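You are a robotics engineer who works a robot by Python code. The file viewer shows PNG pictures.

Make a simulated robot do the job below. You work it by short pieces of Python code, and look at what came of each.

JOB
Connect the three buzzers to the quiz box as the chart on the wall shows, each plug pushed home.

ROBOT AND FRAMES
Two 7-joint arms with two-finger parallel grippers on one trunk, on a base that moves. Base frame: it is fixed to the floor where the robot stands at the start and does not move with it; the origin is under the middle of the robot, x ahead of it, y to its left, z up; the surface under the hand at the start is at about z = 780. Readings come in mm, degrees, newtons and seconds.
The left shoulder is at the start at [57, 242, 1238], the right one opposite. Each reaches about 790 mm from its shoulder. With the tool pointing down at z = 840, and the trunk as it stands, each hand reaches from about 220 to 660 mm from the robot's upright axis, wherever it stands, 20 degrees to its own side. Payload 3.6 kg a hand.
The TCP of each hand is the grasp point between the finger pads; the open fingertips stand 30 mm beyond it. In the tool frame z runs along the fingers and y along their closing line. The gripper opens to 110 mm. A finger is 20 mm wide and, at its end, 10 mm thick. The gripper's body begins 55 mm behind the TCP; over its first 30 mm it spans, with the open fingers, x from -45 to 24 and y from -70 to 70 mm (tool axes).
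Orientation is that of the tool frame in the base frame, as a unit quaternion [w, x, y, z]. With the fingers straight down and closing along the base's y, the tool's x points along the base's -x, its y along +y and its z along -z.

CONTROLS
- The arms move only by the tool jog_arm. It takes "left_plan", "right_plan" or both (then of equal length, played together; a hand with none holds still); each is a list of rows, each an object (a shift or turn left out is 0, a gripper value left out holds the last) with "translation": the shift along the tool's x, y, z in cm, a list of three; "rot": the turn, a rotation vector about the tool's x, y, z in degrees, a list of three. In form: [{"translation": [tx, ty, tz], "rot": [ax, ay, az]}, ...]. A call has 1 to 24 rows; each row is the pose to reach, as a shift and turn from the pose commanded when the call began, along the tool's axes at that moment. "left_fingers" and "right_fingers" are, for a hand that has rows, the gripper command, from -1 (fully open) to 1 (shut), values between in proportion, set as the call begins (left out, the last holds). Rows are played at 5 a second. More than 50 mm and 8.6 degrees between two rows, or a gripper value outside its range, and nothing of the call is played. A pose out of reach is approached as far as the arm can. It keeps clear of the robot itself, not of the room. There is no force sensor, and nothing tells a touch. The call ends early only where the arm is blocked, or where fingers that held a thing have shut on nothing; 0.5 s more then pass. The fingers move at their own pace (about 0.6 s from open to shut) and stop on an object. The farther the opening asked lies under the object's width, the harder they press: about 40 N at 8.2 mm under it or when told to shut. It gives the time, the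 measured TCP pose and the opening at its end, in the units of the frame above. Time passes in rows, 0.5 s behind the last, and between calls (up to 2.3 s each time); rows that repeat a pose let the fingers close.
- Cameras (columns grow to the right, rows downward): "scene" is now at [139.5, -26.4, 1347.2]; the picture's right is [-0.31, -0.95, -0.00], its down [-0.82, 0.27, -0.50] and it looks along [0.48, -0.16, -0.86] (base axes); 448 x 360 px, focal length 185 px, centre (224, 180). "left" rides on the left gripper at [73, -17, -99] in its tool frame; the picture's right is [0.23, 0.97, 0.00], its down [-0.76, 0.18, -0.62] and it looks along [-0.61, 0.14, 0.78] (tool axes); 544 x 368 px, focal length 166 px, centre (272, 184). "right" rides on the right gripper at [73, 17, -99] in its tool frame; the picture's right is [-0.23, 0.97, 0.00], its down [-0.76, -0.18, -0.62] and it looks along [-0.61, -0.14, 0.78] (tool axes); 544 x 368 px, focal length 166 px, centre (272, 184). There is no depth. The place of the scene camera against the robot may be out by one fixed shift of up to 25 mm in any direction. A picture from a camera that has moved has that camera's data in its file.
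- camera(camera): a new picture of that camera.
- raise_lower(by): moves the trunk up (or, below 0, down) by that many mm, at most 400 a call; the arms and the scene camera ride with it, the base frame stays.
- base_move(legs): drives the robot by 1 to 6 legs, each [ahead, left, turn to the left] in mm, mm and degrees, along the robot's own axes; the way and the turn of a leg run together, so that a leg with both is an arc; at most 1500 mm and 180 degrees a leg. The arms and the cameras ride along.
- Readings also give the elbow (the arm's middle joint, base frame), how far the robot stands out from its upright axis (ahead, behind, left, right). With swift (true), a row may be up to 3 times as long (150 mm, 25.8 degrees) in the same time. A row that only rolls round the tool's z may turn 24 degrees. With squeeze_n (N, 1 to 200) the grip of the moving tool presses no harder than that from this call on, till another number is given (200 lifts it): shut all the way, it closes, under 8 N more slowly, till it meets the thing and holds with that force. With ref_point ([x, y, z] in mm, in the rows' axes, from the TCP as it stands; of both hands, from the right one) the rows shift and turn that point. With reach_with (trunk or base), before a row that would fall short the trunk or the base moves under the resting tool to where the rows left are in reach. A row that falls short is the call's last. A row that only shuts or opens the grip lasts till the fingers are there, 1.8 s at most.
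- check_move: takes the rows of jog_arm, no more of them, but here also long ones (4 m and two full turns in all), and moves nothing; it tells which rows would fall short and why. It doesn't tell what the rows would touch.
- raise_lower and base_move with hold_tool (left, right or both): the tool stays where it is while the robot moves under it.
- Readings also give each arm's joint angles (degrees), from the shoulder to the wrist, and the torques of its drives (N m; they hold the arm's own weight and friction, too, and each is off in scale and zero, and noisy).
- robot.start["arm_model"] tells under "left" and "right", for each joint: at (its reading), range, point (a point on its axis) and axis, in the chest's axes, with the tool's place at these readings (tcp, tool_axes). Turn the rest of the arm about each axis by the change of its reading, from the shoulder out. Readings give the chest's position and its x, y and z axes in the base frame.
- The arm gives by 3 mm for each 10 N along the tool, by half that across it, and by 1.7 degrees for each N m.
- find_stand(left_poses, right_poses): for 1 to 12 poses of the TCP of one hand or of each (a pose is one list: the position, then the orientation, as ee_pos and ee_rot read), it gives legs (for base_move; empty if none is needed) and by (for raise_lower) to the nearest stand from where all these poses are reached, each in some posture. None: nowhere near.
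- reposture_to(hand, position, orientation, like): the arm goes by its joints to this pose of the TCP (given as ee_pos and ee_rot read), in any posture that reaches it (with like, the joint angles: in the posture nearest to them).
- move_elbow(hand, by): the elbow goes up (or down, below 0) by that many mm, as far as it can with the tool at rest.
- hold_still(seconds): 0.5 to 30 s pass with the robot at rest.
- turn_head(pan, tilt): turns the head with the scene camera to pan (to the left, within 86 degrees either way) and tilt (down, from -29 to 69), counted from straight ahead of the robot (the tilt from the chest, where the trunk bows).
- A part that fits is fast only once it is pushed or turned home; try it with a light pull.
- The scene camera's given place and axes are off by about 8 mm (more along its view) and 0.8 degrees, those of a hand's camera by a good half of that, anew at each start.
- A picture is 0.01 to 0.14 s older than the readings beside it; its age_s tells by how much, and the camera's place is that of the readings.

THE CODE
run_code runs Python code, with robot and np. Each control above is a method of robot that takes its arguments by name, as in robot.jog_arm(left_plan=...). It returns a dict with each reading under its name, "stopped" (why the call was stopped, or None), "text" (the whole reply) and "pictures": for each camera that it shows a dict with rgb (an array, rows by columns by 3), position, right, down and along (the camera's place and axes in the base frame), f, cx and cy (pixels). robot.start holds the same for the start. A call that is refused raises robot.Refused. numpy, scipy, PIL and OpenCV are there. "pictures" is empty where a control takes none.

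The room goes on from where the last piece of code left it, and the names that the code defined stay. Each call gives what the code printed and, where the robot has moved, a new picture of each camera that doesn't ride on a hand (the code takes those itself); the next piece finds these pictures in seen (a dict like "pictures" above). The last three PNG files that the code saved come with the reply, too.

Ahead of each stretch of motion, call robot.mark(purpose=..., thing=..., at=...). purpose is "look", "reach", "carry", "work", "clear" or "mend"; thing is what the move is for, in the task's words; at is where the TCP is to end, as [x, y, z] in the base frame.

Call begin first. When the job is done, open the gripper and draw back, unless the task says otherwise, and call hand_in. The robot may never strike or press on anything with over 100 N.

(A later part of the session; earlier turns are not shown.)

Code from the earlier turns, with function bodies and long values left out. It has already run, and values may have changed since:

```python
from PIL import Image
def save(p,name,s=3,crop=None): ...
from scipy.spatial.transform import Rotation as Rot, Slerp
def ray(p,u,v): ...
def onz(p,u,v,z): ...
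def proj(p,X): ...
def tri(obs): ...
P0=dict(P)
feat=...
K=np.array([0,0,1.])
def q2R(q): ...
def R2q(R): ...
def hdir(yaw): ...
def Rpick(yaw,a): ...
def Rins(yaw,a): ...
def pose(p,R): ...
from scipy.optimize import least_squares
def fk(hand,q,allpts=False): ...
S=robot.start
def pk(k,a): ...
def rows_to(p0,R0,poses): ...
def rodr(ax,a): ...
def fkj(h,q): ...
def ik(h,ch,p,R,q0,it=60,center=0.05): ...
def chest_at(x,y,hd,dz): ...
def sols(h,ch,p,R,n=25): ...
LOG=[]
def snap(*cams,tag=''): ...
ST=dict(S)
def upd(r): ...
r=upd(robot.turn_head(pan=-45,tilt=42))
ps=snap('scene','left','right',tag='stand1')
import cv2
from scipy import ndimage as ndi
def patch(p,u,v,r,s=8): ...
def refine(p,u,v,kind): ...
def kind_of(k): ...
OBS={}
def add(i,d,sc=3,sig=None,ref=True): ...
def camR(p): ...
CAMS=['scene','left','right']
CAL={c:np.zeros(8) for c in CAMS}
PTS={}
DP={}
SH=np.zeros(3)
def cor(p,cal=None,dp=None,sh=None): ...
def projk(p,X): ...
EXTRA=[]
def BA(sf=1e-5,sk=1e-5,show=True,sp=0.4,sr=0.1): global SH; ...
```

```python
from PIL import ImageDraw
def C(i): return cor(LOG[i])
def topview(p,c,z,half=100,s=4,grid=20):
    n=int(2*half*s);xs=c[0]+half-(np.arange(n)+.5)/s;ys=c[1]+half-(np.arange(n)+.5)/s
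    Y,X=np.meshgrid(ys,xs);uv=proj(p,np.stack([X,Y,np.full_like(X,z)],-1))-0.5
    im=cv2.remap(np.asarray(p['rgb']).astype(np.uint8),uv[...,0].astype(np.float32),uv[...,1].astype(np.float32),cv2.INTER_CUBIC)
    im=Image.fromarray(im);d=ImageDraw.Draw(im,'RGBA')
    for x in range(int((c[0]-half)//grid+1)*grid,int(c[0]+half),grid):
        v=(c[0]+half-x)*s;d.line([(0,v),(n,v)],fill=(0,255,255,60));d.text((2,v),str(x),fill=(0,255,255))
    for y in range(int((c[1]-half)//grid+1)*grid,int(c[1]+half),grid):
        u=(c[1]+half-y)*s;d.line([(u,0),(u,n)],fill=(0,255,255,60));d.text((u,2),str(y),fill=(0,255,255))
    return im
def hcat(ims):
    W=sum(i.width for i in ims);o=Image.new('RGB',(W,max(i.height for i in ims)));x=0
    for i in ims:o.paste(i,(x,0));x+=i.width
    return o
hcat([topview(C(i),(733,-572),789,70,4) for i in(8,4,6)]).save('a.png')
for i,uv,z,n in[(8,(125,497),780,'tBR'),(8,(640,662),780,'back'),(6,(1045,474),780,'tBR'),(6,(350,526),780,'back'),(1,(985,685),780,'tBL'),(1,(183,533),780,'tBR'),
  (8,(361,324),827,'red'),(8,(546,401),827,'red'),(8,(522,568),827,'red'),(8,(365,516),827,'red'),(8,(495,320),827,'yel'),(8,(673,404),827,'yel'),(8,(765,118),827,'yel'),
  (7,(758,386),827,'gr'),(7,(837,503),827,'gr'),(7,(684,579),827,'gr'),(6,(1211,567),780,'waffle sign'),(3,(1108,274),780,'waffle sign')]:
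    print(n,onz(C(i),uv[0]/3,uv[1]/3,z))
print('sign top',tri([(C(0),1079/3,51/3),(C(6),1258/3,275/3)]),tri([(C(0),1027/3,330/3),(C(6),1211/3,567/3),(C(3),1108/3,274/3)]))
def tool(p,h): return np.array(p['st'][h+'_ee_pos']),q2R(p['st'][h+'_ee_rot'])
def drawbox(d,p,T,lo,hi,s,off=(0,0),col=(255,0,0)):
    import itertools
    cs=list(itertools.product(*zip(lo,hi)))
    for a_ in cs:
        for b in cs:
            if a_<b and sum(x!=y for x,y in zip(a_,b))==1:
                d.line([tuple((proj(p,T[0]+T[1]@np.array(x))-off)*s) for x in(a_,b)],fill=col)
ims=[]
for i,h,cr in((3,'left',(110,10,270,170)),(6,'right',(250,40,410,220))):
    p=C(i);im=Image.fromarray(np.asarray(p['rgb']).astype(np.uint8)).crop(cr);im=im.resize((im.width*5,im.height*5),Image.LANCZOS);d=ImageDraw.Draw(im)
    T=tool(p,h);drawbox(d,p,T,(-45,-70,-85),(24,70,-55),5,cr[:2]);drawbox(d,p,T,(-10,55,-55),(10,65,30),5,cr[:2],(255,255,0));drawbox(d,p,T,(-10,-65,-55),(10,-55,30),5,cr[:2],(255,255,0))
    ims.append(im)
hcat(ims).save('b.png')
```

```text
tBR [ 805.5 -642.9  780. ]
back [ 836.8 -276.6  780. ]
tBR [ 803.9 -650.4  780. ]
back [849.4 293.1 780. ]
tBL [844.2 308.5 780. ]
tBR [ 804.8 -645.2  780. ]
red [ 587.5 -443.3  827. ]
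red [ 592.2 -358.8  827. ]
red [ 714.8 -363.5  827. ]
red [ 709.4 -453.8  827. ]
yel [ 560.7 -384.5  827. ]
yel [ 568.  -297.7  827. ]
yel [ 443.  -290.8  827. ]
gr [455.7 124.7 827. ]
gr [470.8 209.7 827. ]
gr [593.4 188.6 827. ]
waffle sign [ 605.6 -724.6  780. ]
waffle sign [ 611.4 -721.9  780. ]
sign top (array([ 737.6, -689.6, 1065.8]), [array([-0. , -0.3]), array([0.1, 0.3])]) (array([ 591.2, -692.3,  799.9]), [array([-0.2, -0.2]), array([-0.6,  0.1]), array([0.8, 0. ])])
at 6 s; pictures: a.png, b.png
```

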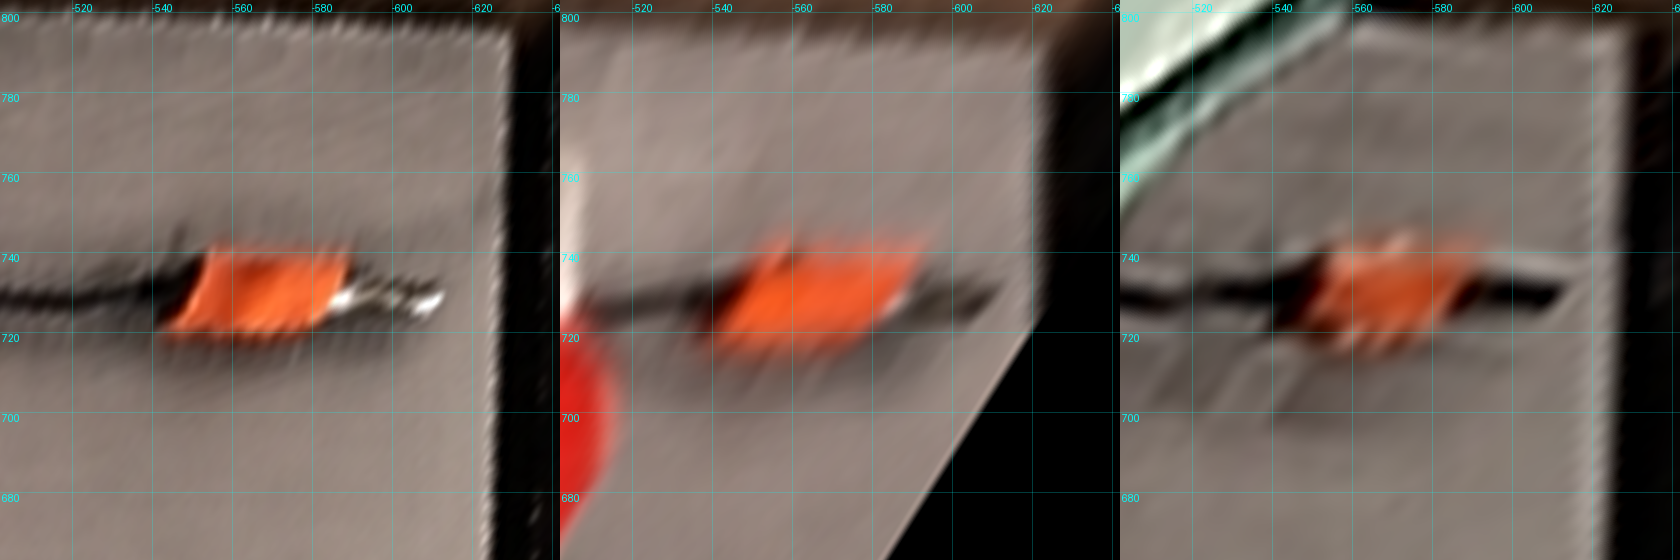

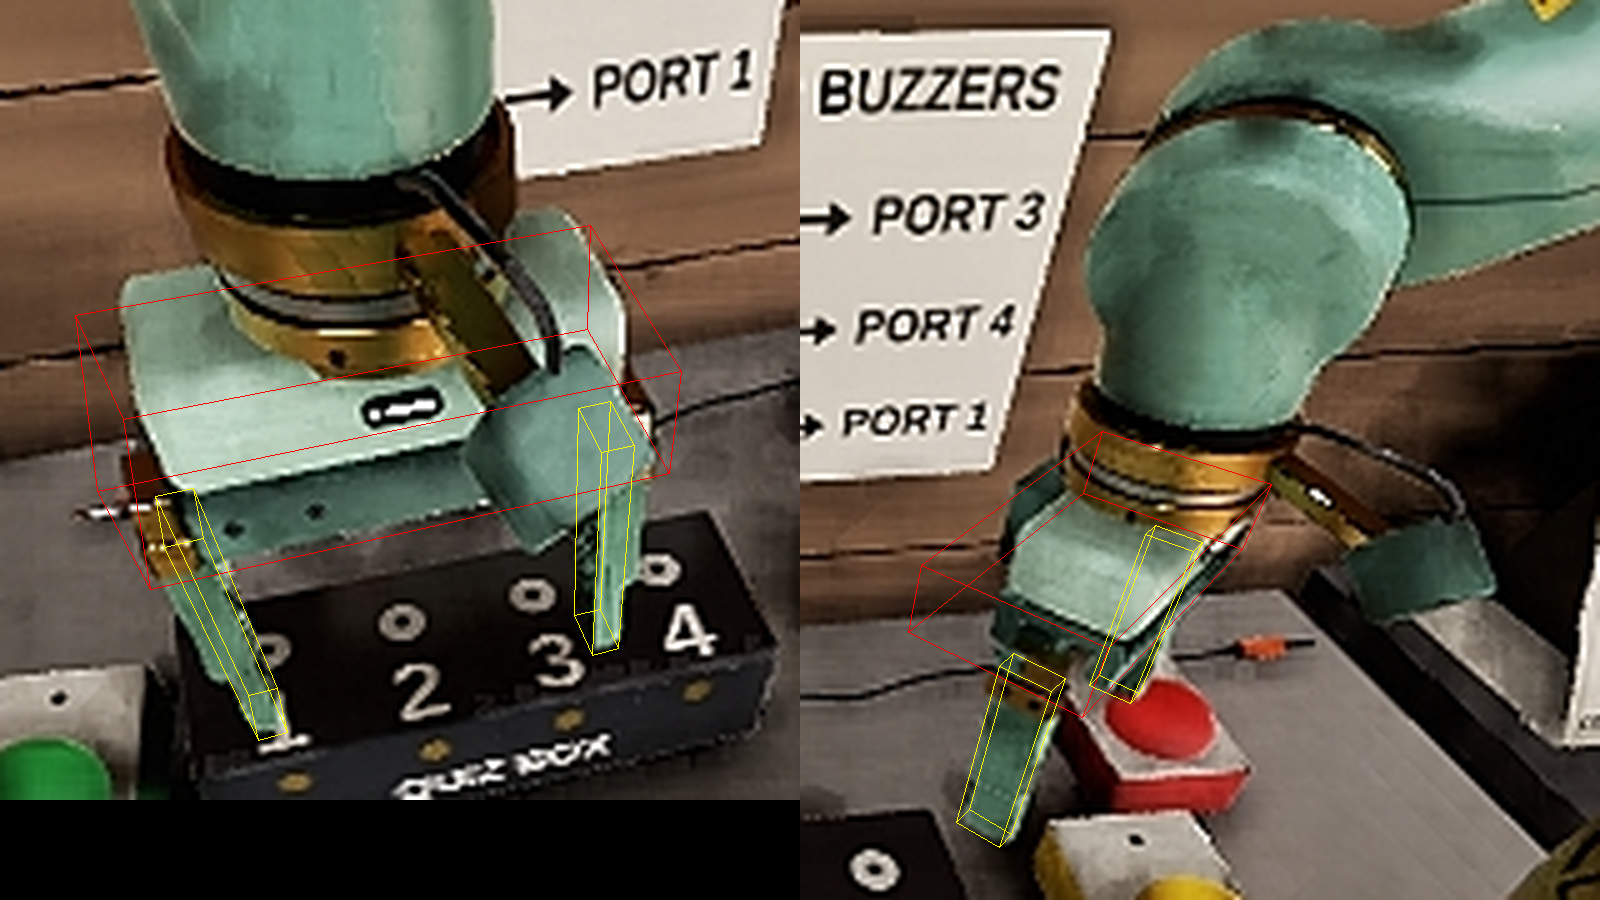

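```python
def chest(): return np.array(ST['chest position']),Rot.from_matrix(np.array(ST['chest axes']).T).as_matrix()
def cur(h): return np.array(ST[h+'_ee_pos']),q2R(ST[h+'_ee_rot'])
def interp(A,B,n):
    sl=Slerp([0,1],Rot.from_matrix([A[1],B[1]]))
    return [(A[0]+(B[0]-A[0])*t,sl(t).as_matrix()) for t in np.arange(1,n+1)/n]
def follow(h,ch,q,poses):
    out=[]
    for p,R in poses:
        q,e,m,el=ik(h,ch,p,R,q,14);out.append((q,e,m,el))
    return out
def up(T,dz): return (T[0]+K*dz,T[1])
GZ=20
def Tpick(c,yaw,a): R=Rpick(yaw,a);return np.array(c,float)-R[:,2]*GZ,R
def Tins(s,yaw,a,hh=18): R=Rins(yaw,a);return np.array(s,float)+K*hh-R[:,2]*GZ,R
ch=chest();h='right'
T1=Tpick((730,-567,788),-90,45)
T3=Tpick((756,102,788),90,45)
for q,m,el in sols(h,ch,*T1,40):
    if el[2]<1000: continue
    print('start',q,round(m),el)
    for yaw in(0,45,70,90):
        T2=Tins(PTS['rs'],yaw,45)
        path=interp(T1,up(T1,70),3)+interp(up(T1,70),up(T2,60),14)+interp(up(T2,60),T2,3)
        o=follow(h,ch,q,path)
        o2=follow(h,ch,o[-1][0],interp(up(T2,0),up(T2,130),3)+interp(up(T2,130),up(T3,130),20)+interp(up(T3,130),T3,3))
        print('   yaw',yaw,'err',round(max(x[1] for x in o)),'marg',round(min(x[2] for x in o)),o[-1][0],o[-1][3],'-> C_L err',round(max(x[1] for x in o2)),round(min(x[2] for x in o2)),o2[-1][0])
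```

```text
start [ -2.8  86.5 -16.4  72.4  81.4 -94.4 -28.6] 61 [ 483.3 -461.1 1082. ]
   yaw 0 err 0 marg 19 [  80.1  121.6 -104.8  121.1   32.2  -34.    91.1] [ 342.7 -525.3 1161.3] -> C_L err 0 10 [ 68.1  44.4 -64.   66.9 116.4 -55.5 143.6]
   yaw 45 err 0 marg 20 [ 115.7  126.9 -115.4   96.8  130.5  -51.5  -42.3] [ 311.7 -528.7 1064.8] -> C_L err 0 14 [ 73.3  45.8 -74.   66.9 122.1 -50.6 140.6]
   yaw 70 err 0 marg 10 [ 131.1  119.8 -120.6   78.   146.9  -84.7  -57.6] [ 362.3 -514.3 1038.4] -> C_L err 0 12 [ 74.8  46.1 -76.8  66.9 123.9 -49.3 139.7]
   yaw 90 err 20 marg 0 [ 137.7  108.3 -131.8   61.2  162.  -104.4  -70.3] [ 420.9 -496.5 1055.1] -> C_L err 28 0 [ 75.   46.1 -77.3  66.9 124.2 -49.1 139.5]
start [ 24.4  88.5 -46.8  72.4  83.2 -91.8 -28.2] 59 [ 488.3 -458.  1090.9]
   yaw 0 err 0 marg 19 [  81.6  121.8 -105.5  121.1   33.2  -34.4   89.7] [ 340.5 -526.1 1158. ] -> C_L err 0 10 [ 68.2  44.4 -64.4  66.9 116.6 -55.3 143.5]
   yaw 45 err 0 marg 20 [ 116.1  127.  -115.4   96.8  130.3  -51.7  -42.1] [ 311.5 -528.5 1063.8] -> C_L err 0 14 [ 73.3  45.8 -74.   66.9 122.1 -50.6 140.6]
   yaw 70 err 0 marg 10 [ 131.3  119.8 -120.7   78.   146.8  -84.9  -57.5] [ 362.3 -514.2 1037.9] -> C_L err 0 12 [ 74.8  46.1 -76.8  66.9 123.9 -49.3 139.7]
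   yaw 90 err 20 marg 0 [ 137.7  108.3 -131.8   61.2  162.  -104.4  -70.2] [ 420.9 -496.5 1055.1] -> C_L err 28 0 [ 75.   46.1 -77.3  66.9 124.2 -49.1 139.5]
start [ 64.4  88.9 -88.2  72.4  83.9 -90.6 -28.1] 58 [ 490.5 -456.5 1094.7]
   yaw 0 err 0 marg 19 [  87.1  122.7 -108.2  121.1   37.1  -36.1   84.3] [ 332.4 -529.  1144.9] -> C_L err 0 11 [ 69.1  44.7 -65.9  66.9 117.5 -54.5 143.1]
   yaw 45 err 0 marg 19 [ 117.6  127.4 -115.7   96.8  129.3  -52.9  -41. ] [ 310.3 -527.8 1059. ] -> C_L err 0 14 [ 73.3  45.8 -74.1  66.9 122.2 -50.6 140.6]
   yaw 70 err 0 marg 11 [ 132.2  120.1 -120.7   78.   146.3  -85.4  -57. ] [ 362.  -513.7 1035.6] -> C_L err 0 12 [ 74.8  46.1 -76.8  66.9 123.9 -49.3 139.7]
   yaw 90 err 18 marg 0 [ 137.8  108.3 -131.9   61.2  161.9 -104.5  -70.2] [ 420.9 -496.5 1054.9] -> C_L err 28 0 [ 75.   46.1 -77.3  66.9 124.2 -49.1 139.5]
start [  -7.7   72.4    9.1   72.4   69.2 -108.6  -33.1] 55 [ 457.1 -465.1 1021.4]
   yaw 0 err 0 marg 19 [-15.   25.5  59.6 121.1  65.5 -89.4  30.8] [ 287.4 -413.   868.4] -> C_L err 190 0 [-66.  135.7  52.8  71.6 164.  -29.7 110.7]
   yaw 45 err 0 marg 38 [ -16.6   36.8   66.7   96.8  110.8 -100.1  -18.7] [ 323.9 -449.8  905.6] -> C_L err 190 0 [-66.  135.7  52.8  71.6 164.  -29.7 110.7]
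   yaw 70 err 0 marg 25 [ -17.3   49.6   61.    78.   132.  -113.2  -37.8] [ 370.6 -472.3  949.7] -> C_L err 190 0 [-66.  135.7  52.8  71.6 164.  -29.7 110.7]
   yaw 90 err 0 marg 8 [ -14.1   61.7   48.7   61.1  147.7 -125.4  -51.9] [ 419.7 -475.2  991.9] -> C_L err 190 0 [-66.  135.7  52.8  71.6 164.  -29.7 110.7]
start [-37.5  99.    0.8  72.4  90.8 -79.8 -27.6] 29 [ 511.4 -437.3 1125.4]
   yaw 0 err 0 marg 19 [  80.   121.5 -104.8  121.1   32.1  -34.    91.2] [ 342.8 -525.2 1161.5] -> C_L err 0 10 [ 68.1  44.4 -64.   66.9 116.4 -55.5 143.6]
   yaw 45 err 0 marg 20 [ 115.7  126.9 -115.4   96.8  130.5  -51.4  -42.3] [ 311.7 -528.7 1064.9] -> C_L err 0 14 [ 73.3  45.8 -74.   66.9 122.1 -50.6 140.6]
   yaw 70 err 0 marg 10 [ 131.1  119.8 -120.6   78.   146.9  -84.7  -57.6] [ 362.3 -514.3 1038.4] -> C_L err 0 12 [ 74.8  46.1 -76.8  66.9 123.9 -49.3 139.7]
   yaw 90 err 21 marg 0 [ 137.7  108.3 -131.8   61.2  162.  -104.4  -70.3] [ 420.9 -496.5 1055.1] -> C_L err 28 0 [ 75.   46.1 -77.3  66.9 124.2 -49.1 139.5]
start [-49.5 121.7 -21.9  72.4 -94.1  49.9 120.1] 16 [ 564.9 -353.  1165.1]
   yaw 0 err 35 marg 0 [ 153.3  147.  -122.6  121.1 -160.3   78.8  172. ] [ 280.2 -459.3  912.7] -> C_L err 741 0 [ 170.   147.  -147.    98.3 -164.   164.   172. ]
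   yaw 45 err 0 marg 23 [  73.2  118.6 -102.6   96.8  -20.7   32.1   81. ] [ 363.1 -519.1 1170.6] -> C_L err 296 0 [-61.3 147.   -8.9  77.7  69.1  49.3 172. ]
   yaw 70 err 0 marg 25 [ 57.3 109.  -92.9  78.  -20.8  63.8  49.3] [ 420.1 -498.8 1167. ] -> C_L err 296 0 [-61.3 147.   -8.9  77.7  69.1  49.3 172. ]
   yaw 90 err 0 marg 25 [ 38.2 100.2 -75.   61.2 -33.3  88.8  29.6] [ 463.5 -476.8 1143.9] -> C_L err 296 0 [-61.3 147.   -8.9  77.7  69.1  49.3 172. ]
start [  65.2   88.9  -89.1   72.4 -149.7   90.6   98.3] 14 [ 490.6 -456.4 1094.7]
   yaw 0 err 16 marg 0 [ 153.3  147.  -122.6  121.1 -160.3   78.8  172. ] [ 280.2 -459.3  912.7] -> C_L err 741 0 [ 170.   147.  -147.    98.3 -164.   164.   172. ]
   yaw 45 err 0 marg 9 [  85.6  120.2 -107.3   96.8  -38.5   34.9   93.4] [ 345.9 -526.6 1145.6] -> C_L err 296 0 [-61.3 147.   -8.9  77.7  69.1  49.3 172. ]
   yaw 70 err 0 marg 9 [  74.2  109.7 -101.4   78.   -32.4   64.9   56.2] [ 404.5 -508.6 1147.5] -> C_L err 296 0 [-61.3 147.   -8.9  77.7  69.1  49.3 172. ]
   yaw 90 err 0 marg 9 [ 55.5  99.8 -86.6  61.2 -39.7  89.5  32.6] [ 455.7 -482.9 1134.5] -> C_L err 296 0 [-61.3 147.   -8.9  77.7  69.1  49.3 172. ]
start [  14.3   88.1  -36.1   72.4 -152.2   92.3   96.7] 12 [ 487.3 -458.6 1089. ]
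   yaw 0 err 16 marg 0 [ 153.3  147.  -122.6  121.1 -160.3   78.8  172. ] [ 280.2 -459.3  912.7] -> C_L err 741 0 [ 170.   147.  -147.    98.3 -164.   164.   172. ]
   yaw 45 err 0 marg 16 [  77.1  119.  -104.1   96.8  -26.3   32.7   85.2] [ 357.6 -521.8 1163.2] -> C_L err 296 0 [-61.3 147.   -8.9  77.7  69.1  49.3 172. ]
   yaw 70 err 0 marg 16 [ 62.3 109.1 -95.5  78.  -24.1  64.   51.4] [ 415.4 -502.  1161.6] -> C_L err 296 0 [-61.3 147.   -8.9  77.7  69.1  49.3 172. ]
   yaw 90 err 0 marg 16 [ 43.1 100.  -78.2  61.2 -35.1  89.   30.5] [ 461.2 -478.6 1141.3] -> C_L err 296 0 [-61.3 147.   -8.9  77.7  69.1  49.3 172. ]
start [119.8  45.8 146.   72.4 135.6 -33.4 -48.4] 1 [ 587.9 -291.8 1154.6]
   yaw 0 err 246 marg 0 [124.5  28.2 121.5 121.1 115.1  82.8  20.8] [ 586.6 -211.7 1201. ] -> C_L err 190 0 [100.7 -11.5 125.9  67.   93.   91.4 172. ]
   yaw 45 err 709 marg 0 [170.   52.2 109.6  80.6 164.  -72.  -71.7] [ 499.  -391.2 1268.7] -> C_L err 728 0 [150.4  48.6 147.  113.2 158.3 -17.6 132.1]
   yaw 70 err 687 marg 0 [ 170.    63.6  122.1   60.   164.  -102.3  -73.7] [ 502.8 -421.8 1217.6] -> C_L err 729 0 [150.4  48.7 147.  113.3 158.1 -17.7 132.3]
   yaw 90 err 619 marg 0 [ 170.    74.1  136.1   48.   164.  -120.1  -76.6] [ 500.3 -442.3 1168.8] -> C_L err 949 0 [170.  108.7 147.  120.5 136.8 -83.6 172. ]
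at 6 s; pictures: none, as the robot has not moved
```

```python
Tp=(np.array([705,-515,925.]),T1[1])
q0=np.array(ST['right_joint angles'])
for seed in([30,95,-55,75,85,-90,-28],):
    qg,e,m,el=ik('right',ch,*Tp,seed,30,0.0);print(qg,e,m,el)
    for t in np.linspace(0,1,11):
        p,R,pts,_=fkj('right',q0+(qg-q0)*t);W=lambda x:ch[1]@x+ch[0]
        print(round(t,1),'tip',W(p+R[:,2]*30),'cam',W(p+R@np.array([90,17,-110])),'wrist',W(pts[5]),'elb',W(pts[3]))
```

```text
[  32.9  106.1  -48.5   93.8   99.4 -106.2  -19.2] 3.3671643924341276e-13 40.85269962783548 [ 460.  -471.5 1184.1]
0.0 tip [ 517.8 -239.3  946.3] cam [ 438.8 -274.7 1089.5] wrist [ 523.9 -233.9 1166.1] elb [ 390.8 -460.9 1286.8]
0.1 tip [ 536.6 -172.9  954.2] cam [ 452.6 -225.1 1089.2] wrist [ 548.1 -243.4 1162.3] elb [ 399.3 -463.3 1277.8]
0.2 tip [ 581.8 -120.9  982.2] cam [ 489.3 -178.2 1109.4] wrist [ 571.4 -254.4 1156.7] elb [ 407.5 -465.4 1268.4]
0.3 tip [ 651.4 -100.2 1018. ] cam [ 551.7 -153.  1141.5] wrist [ 593.5 -266.8 1149.4] elb [ 415.4 -467.2 1258.8]
0.4 tip [ 732.7 -120.8 1046.3] cam [ 630.  -163.9 1171.1] wrist [ 614.5 -280.5 1140.5] elb [ 422.9 -468.7 1248.8]
0.5 tip [ 806.2 -181.  1055. ] cam [ 705.  -213.  1184.2] wrist [ 633.9 -295.3 1129.9] elb [ 430.  -469.9 1238.6]
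0.6 tip [ 852.8 -268.3 1039.7] cam [ 756.6 -288.2 1175.1] wrist [ 651.8 -311.1 1118. ] elb [ 436.8 -470.8 1228.1]
0.7 tip [ 860.9 -362.9 1005.3] cam [ 773.7 -369.2 1147.9] wrist [ 668.  -327.6 1104.8] elb [ 443.2 -471.4 1217.4]
0.8 tip [ 830.6 -445.7  963.2] cam [ 758.5 -436.5 1113.9] wrist [ 682.3 -344.9 1090.5] elb [ 449.2 -471.7 1206.5]
0.9 tip [ 773.  -504.3  926.4] cam [ 724.4 -480.1 1084.6] wrist [ 694.7 -362.6 1075.3] elb [ 454.8 -471.8 1195.4]
1.0 tip [ 705.  -536.2  903.8] cam [ 688.  -500.9 1066.4] wrist [ 705.1 -380.8 1059.4] elb [ 460.  -471.5 1184.1]
at 6 s; pictures: none, as the robot has not moved
```

```python
def jpath(h,q0,qg,n=11):
    ch=chest()
    for t in np.linspace(0,1,n):
        p,R,pts,_=fkj(h,q0+(qg-q0)*t);W=lambda x:ch[1]@x+ch[0]
        print(round(t,1),'tip',W(p+R[:,2]*30),'cam',W(p+R@np.array([90,17 if h=='right' else -17,-110])),'wrist',W(pts[5]),'elb',W(pts[3]))
for Tp in[(np.array([580,-450,965.]),Rpick(-90,30)),(np.array([590,-400,965.]),Rpick(-90,20))]:
    qg,e,m,el=ik('right',ch,*Tp,[35,120,-45,120,100,-100,-20],30,0.0);print(qg,e,m,el);jpath('right',q0,qg)
```

```text
[ 43.8 130.9 -58.9 126.2 112.  -90.6 -17.5] 4.731491393999996e-13 16.072572656303407 [ 364.5 -474.3 1281.7]
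0.0 tip [ 517.8 -239.3  946.3] cam [ 438.8 -274.7 1089.5] wrist [ 523.9 -233.9 1166.1] elb [ 390.8 -460.9 1286.8]
0.1 tip [ 511.2 -180.6  953.4] cam [ 433.6 -227.7 1094. ] wrist [ 532.3 -243.2 1163.2] elb [ 388.5 -462.2 1286.4]
0.2 tip [ 530.7 -130.5  977.8] cam [ 452.5 -181.2 1116.7] wrist [ 540.2 -253.3 1160. ] elb [ 386.  -463.5 1286. ]
0.3 tip [ 576.5 -103.6 1009. ] cam [ 499.3 -152.8 1149. ] wrist [ 547.6 -264.1 1156.6] elb [ 383.6 -464.9 1285.6]
0.4 tip [ 638.4 -110.6 1034.3] cam [ 565.3 -156.9 1177.5] wrist [ 554.3 -275.5 1153.1] elb [ 381.  -466.2 1285.1]
0.5 tip [ 698.8 -153.  1043.8] cam [ 631.5 -197.8 1190.3] wrist [ 560.4 -287.5 1149.4] elb [ 378.4 -467.5 1284.6]
0.6 tip [ 738.8 -222.8 1033.8] cam [ 676.5 -266.2 1182.8] wrist [ 565.9 -300.  1145.6] elb [ 375.7 -468.9 1284.1]
0.7 tip [ 745.1 -304.3 1008.1] cam [ 686.7 -343.8 1159.8] wrist [ 570.6 -313.1 1141.7] elb [ 373.  -470.2 1283.5]
0.8 tip [ 714.5 -379.7  976.5] cam [ 662.1 -410.7 1132.3] wrist [ 574.5 -326.7 1137.7] elb [ 370.2 -471.6 1283. ]
0.9 tip [ 654.5 -435.1  950.4] cam [ 615.  -454.3 1111.9] wrist [ 577.7 -340.7 1133.6] elb [ 367.4 -473.  1282.3]
1.0 tip [ 580. -465.  939.] cam [ 563.  -472.9 1105.3] wrist [ 580.1 -355.1 1129.5] elb [ 364.5 -474.3 1281.7]
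[ 45.3 127.9 -53.6 125.6 120.5 -90.  -18.1] 2.411837764570117e-13 18.40221392578154 [ 372.9 -478.6 1270.4]
0.0 tip [ 517.8 -239.3  946.3] cam [ 438.8 -274.7 1089.5] wrist [ 523.9 -233.9 1166.1] elb [ 390.8 -460.9 1286.8]
0.1 tip [ 510.2 -176.5  955.9] cam [ 433.3 -225.5 1096.3] wrist [ 532.4 -241.9 1164.8] elb [ 389.1 -462.8 1285.3]
0.2 tip [ 529.3 -122.7  984.5] cam [ 452.3 -177.3 1122.6] wrist [ 540.6 -250.4 1163.2] elb [ 387.4 -464.6 1283.8]
0.3 tip [ 575.2  -92.9 1020.4] cam [ 499.7 -148.2 1159.1] wrist [ 548.3 -259.5 1161.4] elb [ 385.6 -466.3 1282.2]
0.4 tip [ 637.7  -97.2 1049.3] cam [ 566.6 -152.1 1190.5] wrist [ 555.7 -269.1 1159.4] elb [ 383.8 -468.1 1280.6]
0.5 tip [ 699.  -136.5 1060. ] cam [ 633.9 -192.4 1203.7] wrist [ 562.6 -279.1 1157.2] elb [ 382.1 -469.9 1279. ]
0.6 tip [ 740.1 -201.4 1048.2] cam [ 680.1 -258.8 1193.4] wrist [ 569.1 -289.5 1154.8] elb [ 380.3 -471.7 1277.3]
0.7 tip [ 747.8 -275.8 1018.3] cam [ 691.6 -332.3 1165.4] wrist [ 575.1 -300.4 1152.2] elb [ 378.5 -473.4 1275.7]
0.8 tip [ 719.  -342.3  981.3] cam [ 668.4 -393.8 1132.2] wrist [ 580.6 -311.6 1149.5] elb [ 376.6 -475.2 1273.9]
0.9 tip [ 661.4 -388.4  950.7] cam [ 623.  -432.  1107.5] wrist [ 585.6 -323.2 1146.6] elb [ 374.8 -476.9 1272.2]
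1.0 tip [ 590.  -410.3  936.8] cam [ 573.  -447.  1099.1] wrist [ 590.1 -335.1 1143.5] elb [ 372.9 -478.6 1270.4]
at 6 s; pictures: none, as the robot has not moved
```

```python
Tp=(np.array([568,-455,965.]),Rpick(-90,30))
qg,e,m,el=ik('right',ch,*Tp,[40,125,-55,125,110,-90,-18],30,0.0);print(qg,e,m)
robot.mark(purpose='reach',thing='plug of the far lead, for the red buzzer',at=[730,-553,802])
r=upd(robot.reposture_to(hand='right',position=[float(v) for v in Tp[0]],orientation=R2q(Tp[1]),like=[float(v) for v in qg]));print(r['text'])
p=snap('right',tag='way1');save(p,'right.png',3)
```

```text
[ 43.7 133.5 -60.9 128.1 110.6 -87.4 -18.8] 4.839171888035033e-13 13.457741051429593
time: 10.0
left_ee_pos: [418.3, 134.0, 990.8]
left_ee_rot: [0.0, -0.308, 0.951, 0.0]
left_width: 110.0
left_joint angles: [124.1, 7.3, -100.2, 102.4, -98.4, 94.3, -117.1]
left_joint torques: [12.62, 2.68, 8.07, -0.7, -0.19, 0.08, -0.06]
left_elbow: [231.0, 352.0, 1229.3]
right_ee_pos: [567.6, -455.0, 965.2]
right_ee_rot: [0.183, 0.684, -0.682, 0.184]
right_width: 109.9
right_joint angles: [43.4, 133.8, -61.0, 128.3, 110.2, -86.7, -19.0]
right_joint torques: [0.1, 10.38, 5.39, -2.68, -0.35, -0.41, -0.04]
right_elbow: [357.5, -468.4, 1293.2]
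trunk travel left (down, up): [-234.0, 529.0]
robot x, y, heading: [63.4, -79.2, 35.8]
stands out: [473.0, 317.0, 311.0, 654.0]
chest position: [128.5, -35.8, 1119.2]
chest axes: [[0.7922, 0.5719, -0.2132], [-0.5853, 0.8108, 0.0001], [0.1729, 0.1246, 0.977]]
head pan, tilt: [-45.0, 42.0]
pic 9 right way1
at 10 s; pictures: scene, right.png
```

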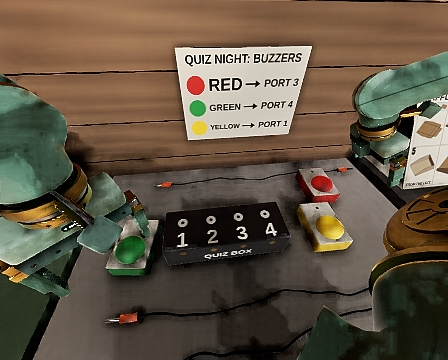

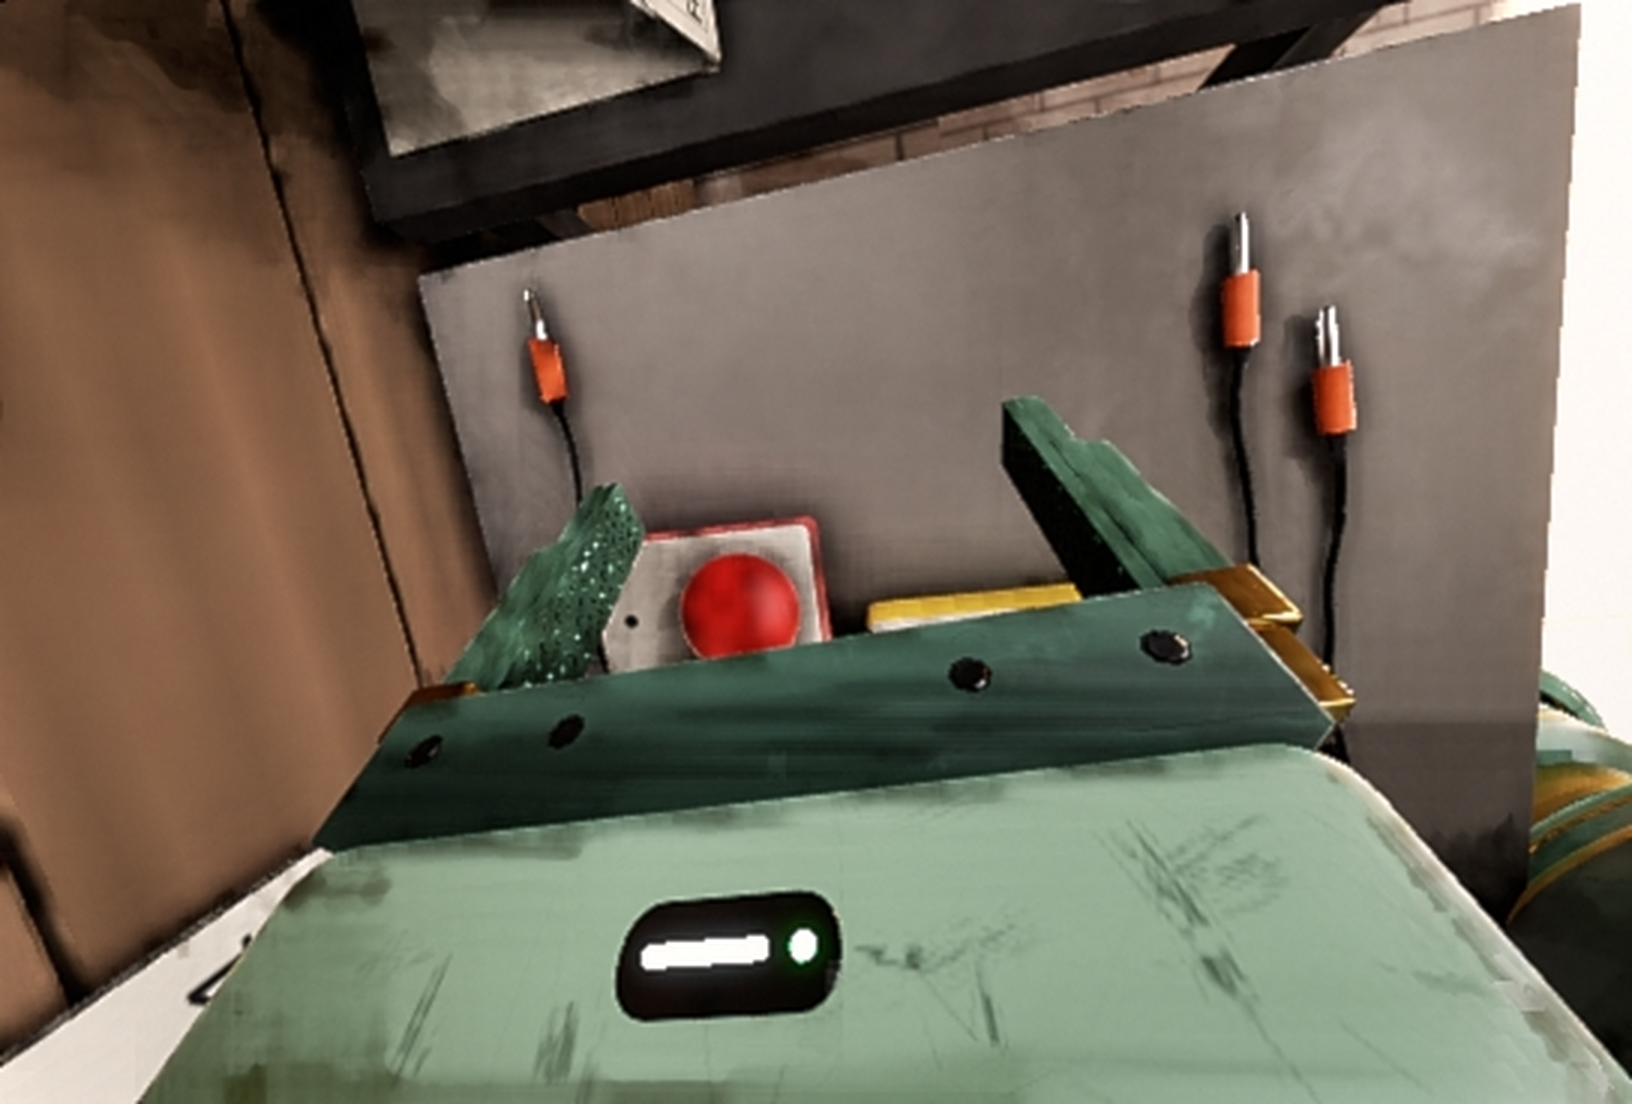

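```python
add(9,dict(C_R=(548,370),B_R=(1241,308),A_R=(1334,398),rs=(631,621),tFR=(1580,3),tBR=(419,276)))
add(8,dict(tBR=(125,497)));add(6,dict(tBR=(1045,474)))
BA(show=['C_R','rs','tBR','tFR','A_R','B_R','p4'])
CMD={'right':Tp,'left':cur('left')}
def wcmd(w): return float(np.clip(1-2*w/110,-1,1))
def ang(A,B): return np.degrees(np.linalg.norm(Rot.from_matrix(A.T@B).as_rotvec()))
def smooth_path(T0,way,mm=35,deg=7.5,blend=0.25,ease=True):
    pts=[T0]+list(way);dense=[T0]
    for A,B in zip(pts,pts[1:]):
        n=max(1,int(np.ceil(10*max(np.linalg.norm(B[0]-A[0])/mm,ang(A[1],B[1])/deg))));dense+=interp(A,B,n)
    Pp=np.array([d[0] for d in dense]);Q=Rot.from_matrix([d[1] for d in dense]).as_quat()
    for i in range(1,len(Q)):
        if Q[i]@Q[i-1]<0:Q[i]*=-1
    V=np.c_[Pp,Q];N=len(V)
    if len(way)>1 and blend:
        k=min(N-1,40);V=ndi.gaussian_filter1d(np.pad(V,((k,k),(0,0)),'reflect',reflect_type='odd'),blend*20,axis=0)[k:-k]
    n=int(np.ceil((N-1)/10))
    w=np.ones(n)
    if ease and n>=2: w=np.r_[0.5,np.ones(n-1),0.5]
    s=np.cumsum(w)/w.sum()*(N-1)
    out=[]
    for t in s:
        v=np.array([np.interp(t,np.arange(N),V[:,j]) for j in range(7)]);out.append((v[:3],Rot.from_quat(v[3:]).as_matrix()))
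    return out
def report(h):
    p,R=cur(h);print(h,'t',ST['time'],'pos',p,'err',p-CMD[h][0],'ang %.2f'%ang(R,CMD[h][1]),'w',ST[h+'_width'],'q',ST[h+'_joint angles'],'elb',ST[h+'_elbow'],'tq',ST[h+'_joint torques'])
def chk(h,way,**kw):
    path=smooth_path(CMD[h],way,**kw);r=robot.check_move(**{h+'_plan':rows_to(*CMD[h],path)});print(len(path),'rows:',r['text']);return 'every row is in reach' in r['text']
def go(h,way,w=None,mm=35,deg=7.5,blend=0.25,ease=True,**kw):
    path=smooth_path(CMD[h],way,mm,deg,blend,ease);assert len(path)<=24,len(path)
    rows=rows_to(*CMD[h],path)
    t=robot.check_move(**{h+'_plan':rows})['text']
    assert 'every row is in reach' in t,t
    args={h+'_plan':rows,**kw}
    if w is not None:args[h+'_fingers']=wcmd(w)
    r=upd(robot.jog_arm(**args));CMD[h]=path[-1];report(h)
    if r['stopped']:print(r['text'])
    return r
c=onz(C(9),*OBS[(9,'C_R')][:2],788);print(c, onz(C(9),529/3,290/3,788))
T1=Tpick(c,-90,45)
r=go('right',[(T1[0]+np.array([-15,25,110]),T1[1]),(T1[0]+np.array([0,8,45]),T1[1])],w=46)
print(r['text'],list(r['pictures']))
p=snap('right',tag='pre C_R');save(p,'right.png',3)
```

```text
cost 87 dof 162
scene [-12.46   6.06   8.99  -1.19   0.42   0.12] [-0. -0.] +- [3.69 3.68 4.58 0.17 0.14 0.13]
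left [-1.74 -3.43 -2.22 -0.14 -0.18 -0.46] [-0. -0.] +- [1.04 1.75 2.39 0.17 0.14 0.13]
right [ 2.01 -0.11 -1.44 -0.54  0.39  0.08] [-0.  0.] +- [1.34 1.59 2.53 0.19 0.13 0.12]
sh [-0.66  4.85  4.18] dp rms [0.11 0.15 0.15 0.06 0.04 0.02]
A_R [ 305.08 -456.64  790.88] [1.07 1.3  3.18]
B_R [ 345.99 -511.45  789.94] [1.15 1.42 3.2 ]
C_R [ 729.46 -565.2   790.15] [2.15 2.2  3.9 ]
p4 [ 531.6  -173.28  857.62] [1.31 0.87 3.19]
rs [ 698.92 -409.96  826.01] [1.58 1.25 3.35]
tBR [ 801.8  -638.64  783.25] [3.69 3.66 5.01]
tFR [ 189.   -614.11  780.32] [1.34 1.87 3.28]
  res 2 C_L [-1.61  0.16]
[ 731.2 -565.2  788. ] [ 730.  -612.2  788. ]
right t 12.5 pos [ 729.9 -544.5  847. ] err [-1.3 -1.5 -0.1] ang 0.18 w 45.8 q [26.0, 94.3, -46.3, 78.5, 88.4, -96.4, -26.5] elb [481.0, -462.8, 1124.9] tq [5.42, 16.65, 5.6, -1.85, -0.53, -0.61, -0.06]
time: 12.5
left_ee_pos: [418.6, 134.1, 990.6]
left_ee_rot: [0.0, -0.308, 0.951, 0.0]
left_width: 110.0
left_joint angles: [124.1, 7.3, -100.2, 102.4, -98.4, 94.3, -117.1]
left_joint torques: [13.09, 2.71, 8.6, -0.66, -0.23, 0.06, -0.05]
left_elbow: [231.0, 352.0, 1229.3]
right_ee_pos: [729.9, -544.5, 847.0]
right_ee_rot: [0.271, 0.654, -0.652, 0.271]
right_width: 45.8
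right_joint angles: [26.0, 94.3, -46.3, 78.5, 88.4, -96.4, -26.5]
right_joint torques: [5.42, 16.65, 5.6, -1.85, -0.53, -0.61, -0.06]
right_elbow: [481.0, -462.8, 1124.9]
right joints allow a turn about the tool's z of: [190.0, -140.0]
trunk travel left (down, up): [-234.0, 529.0]
robot x, y, heading: [63.4, -79.2, 35.8]
stands out: [474.0, 317.0, 311.0, 806.0]
chest position: [128.7, -35.7, 1119.4]
chest axes: [[0.7921, 0.5719, -0.2132], [-0.5853, 0.8108, 0.0003], [0.173, 0.1246, 0.977]]
head pan, tilt: [-45.0, 42.0] []
pic 10 right pre C_R
at 12 s; pictures: scene, right.png
```

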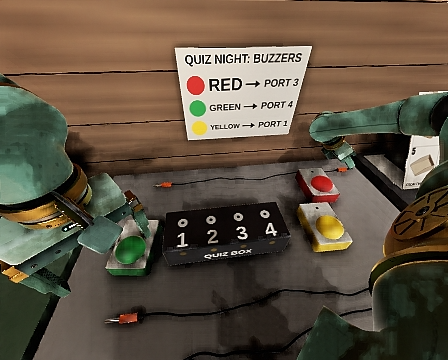

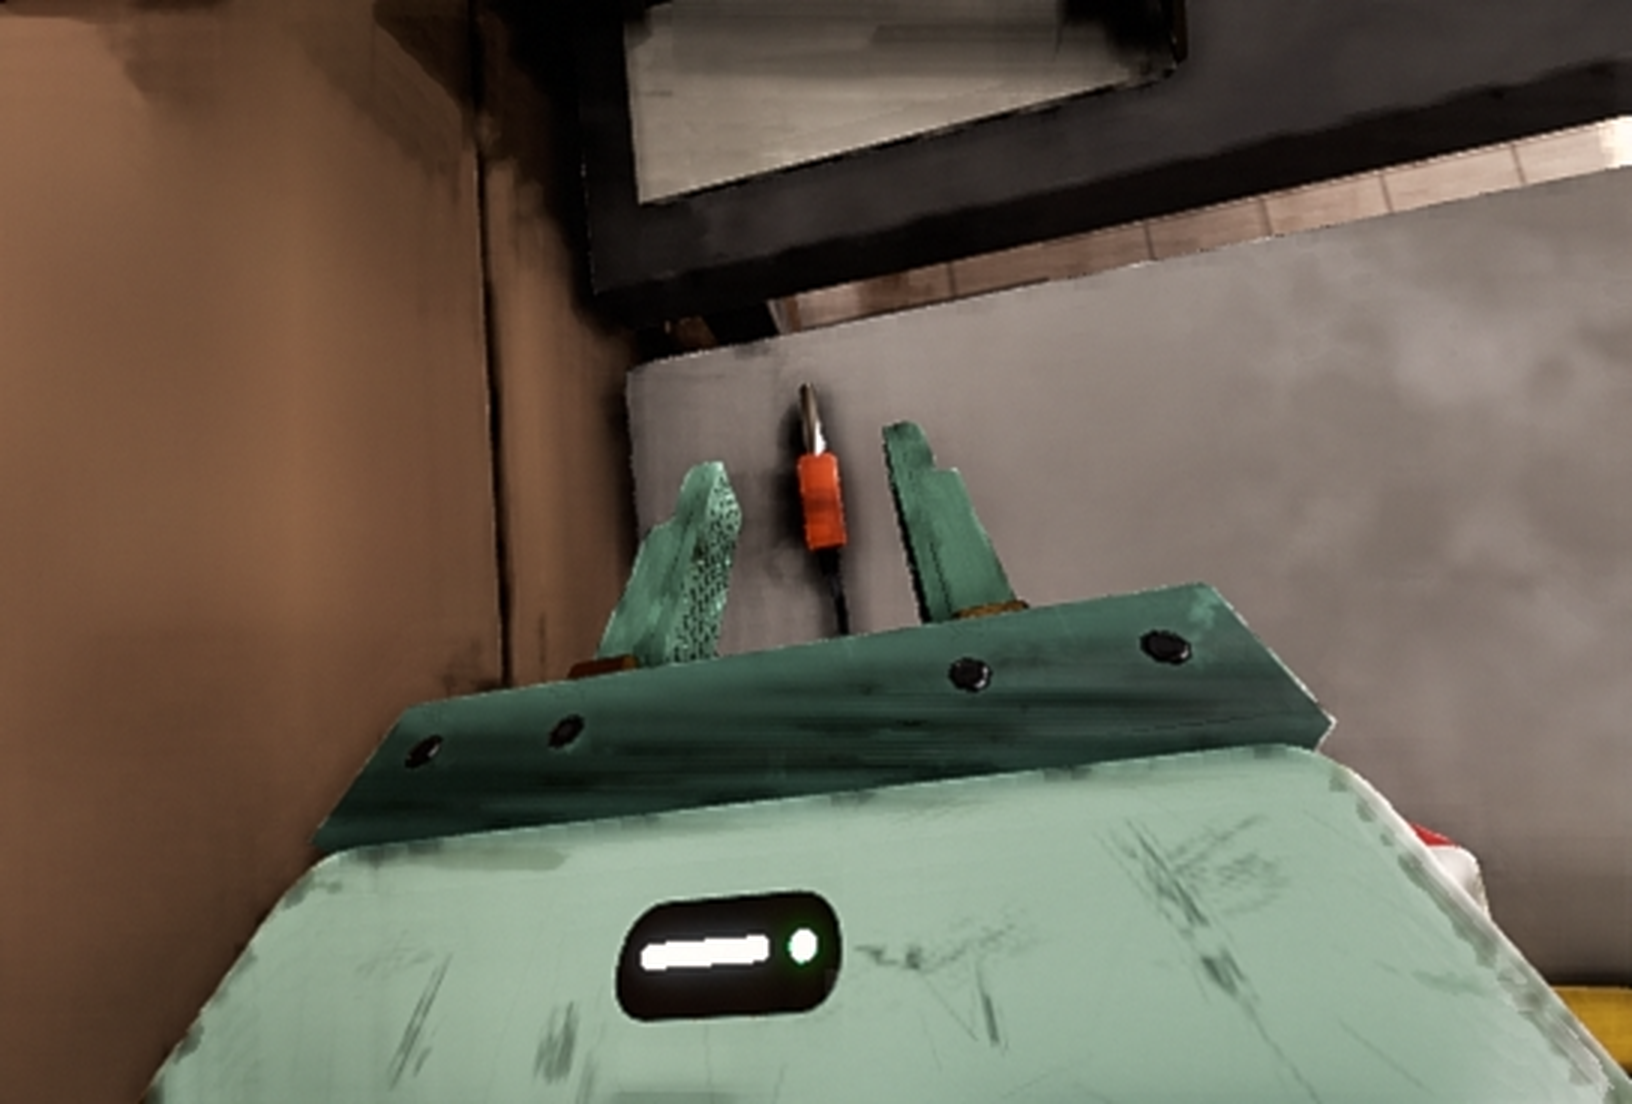

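```python
def zoom(p,cr,s=10,grid=0):
    im=Image.fromarray(np.asarray(p['rgb']).astype(np.uint8)).crop(cr);im=im.resize((im.width*s,im.height*s),Image.BICUBIC);d=ImageDraw.Draw(im,'RGBA')
    if grid:
        for u in range((cr[0]//grid+1)*grid,cr[2],grid):d.line([((u-cr[0])*s,0),((u-cr[0])*s,im.height)],fill=(0,255,255,50));d.text(((u-cr[0])*s,0),str(u),fill=(0,255,255))
        for v in range((cr[1]//grid+1)*grid,cr[3],grid):d.line([(0,(v-cr[1])*s),(im.width,(v-cr[1])*s)],fill=(0,255,255,50));d.text((0,(v-cr[1])*s),str(v),fill=(0,255,255))
    return im,d
def fingers(d,p,h,s,off):
    T=tool(p,h);w=p['st'][h+'_width']/2
    drawbox(d,p,T,(-10,w,-30),(10,w+10,30),s,off,(255,255,0,160));drawbox(d,p,T,(-10,-w-10,-30),(10,-w,30),s,off,(255,255,0,160))
add(10,dict(C_R=(822,501),tBR=(627,367)))
BA(show=['C_R','rs','tBR','tFR','A_R','B_R','p4'])
for i in (2,5,8,9,10):
    p=LOG[i];T=tool(p,'right')
    with np.printoptions(precision=3):print(T[1].T@(p['position']-T[0]),np.degrees(Rot.from_matrix(T[1].T@camR(p)).as_rotvec()))
cr=(215,115,335,205);p=cor(LOG[10],dp=np.zeros(6));im,d=zoom(p,cr,12,10);fingers(d,p,'right',12,cr[:2]);im.save('a.png')
ims=[]
for cr in((170,140,230,200),(320,115,380,175)):
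    p=cor(LOG[9],dp=np.zeros(6));im,d=zoom(p,cr,12,10);fingers(d,p,'right',12,cr[:2]);ims.append(im)
hcat(ims).save('b.png')
```

```text
cost 89 dof 166
scene [-12.61   6.25   9.14  -1.23   0.4    0.09] [-0. -0.] +- [3.68 3.67 4.57 0.17 0.13 0.13]
left [-1.76 -3.64 -1.57 -0.12 -0.13 -0.48] [-0. -0.] +- [1.03 1.59 2.07 0.17 0.14 0.12]
right [ 2.13 -0.08 -0.83 -0.49  0.39  0.06] [-0.  0.] +- [1.27 1.36 2.13 0.18 0.13 0.12]
sh [-0.41  4.71  3.9 ] dp rms [0.11 0.14 0.14 0.05 0.05 0.02]
A_R [ 305.33 -456.73  789.98] [0.99 1.26 2.76]
B_R [ 346.26 -511.56  789.1 ] [1.04 1.38 2.77]
C_R [ 731.17 -566.25  788.01] [1.44 1.74 3.15]
p4 [ 531.75 -172.97  856.92] [1.24 0.83 2.72]
rs [ 699.72 -409.94  824.71] [1.36 1.23 2.83]
tBR [ 804.74 -640.64  780.45] [2.66 3.14 4.37]
tFR [ 189.2  -614.35  779.49] [1.23 1.81 2.8 ]
  res 2 C_L [-1.61  0.17]
[ 71.768  16.244 -99.1  ] [-27.324 -34.541  98.863]
[ 73.005  15.899 -98.901] [-27.24  -34.473  98.725]
[ 72.072  15.879 -99.373] [-27.368 -34.504  98.585]
[ 74.708  16.069 -98.768] [-27.551 -34.533  98.764]
[ 74.127  15.986 -99.407] [-27.439 -34.534  98.763]
at 12 s; pictures: a.png, b.png
```

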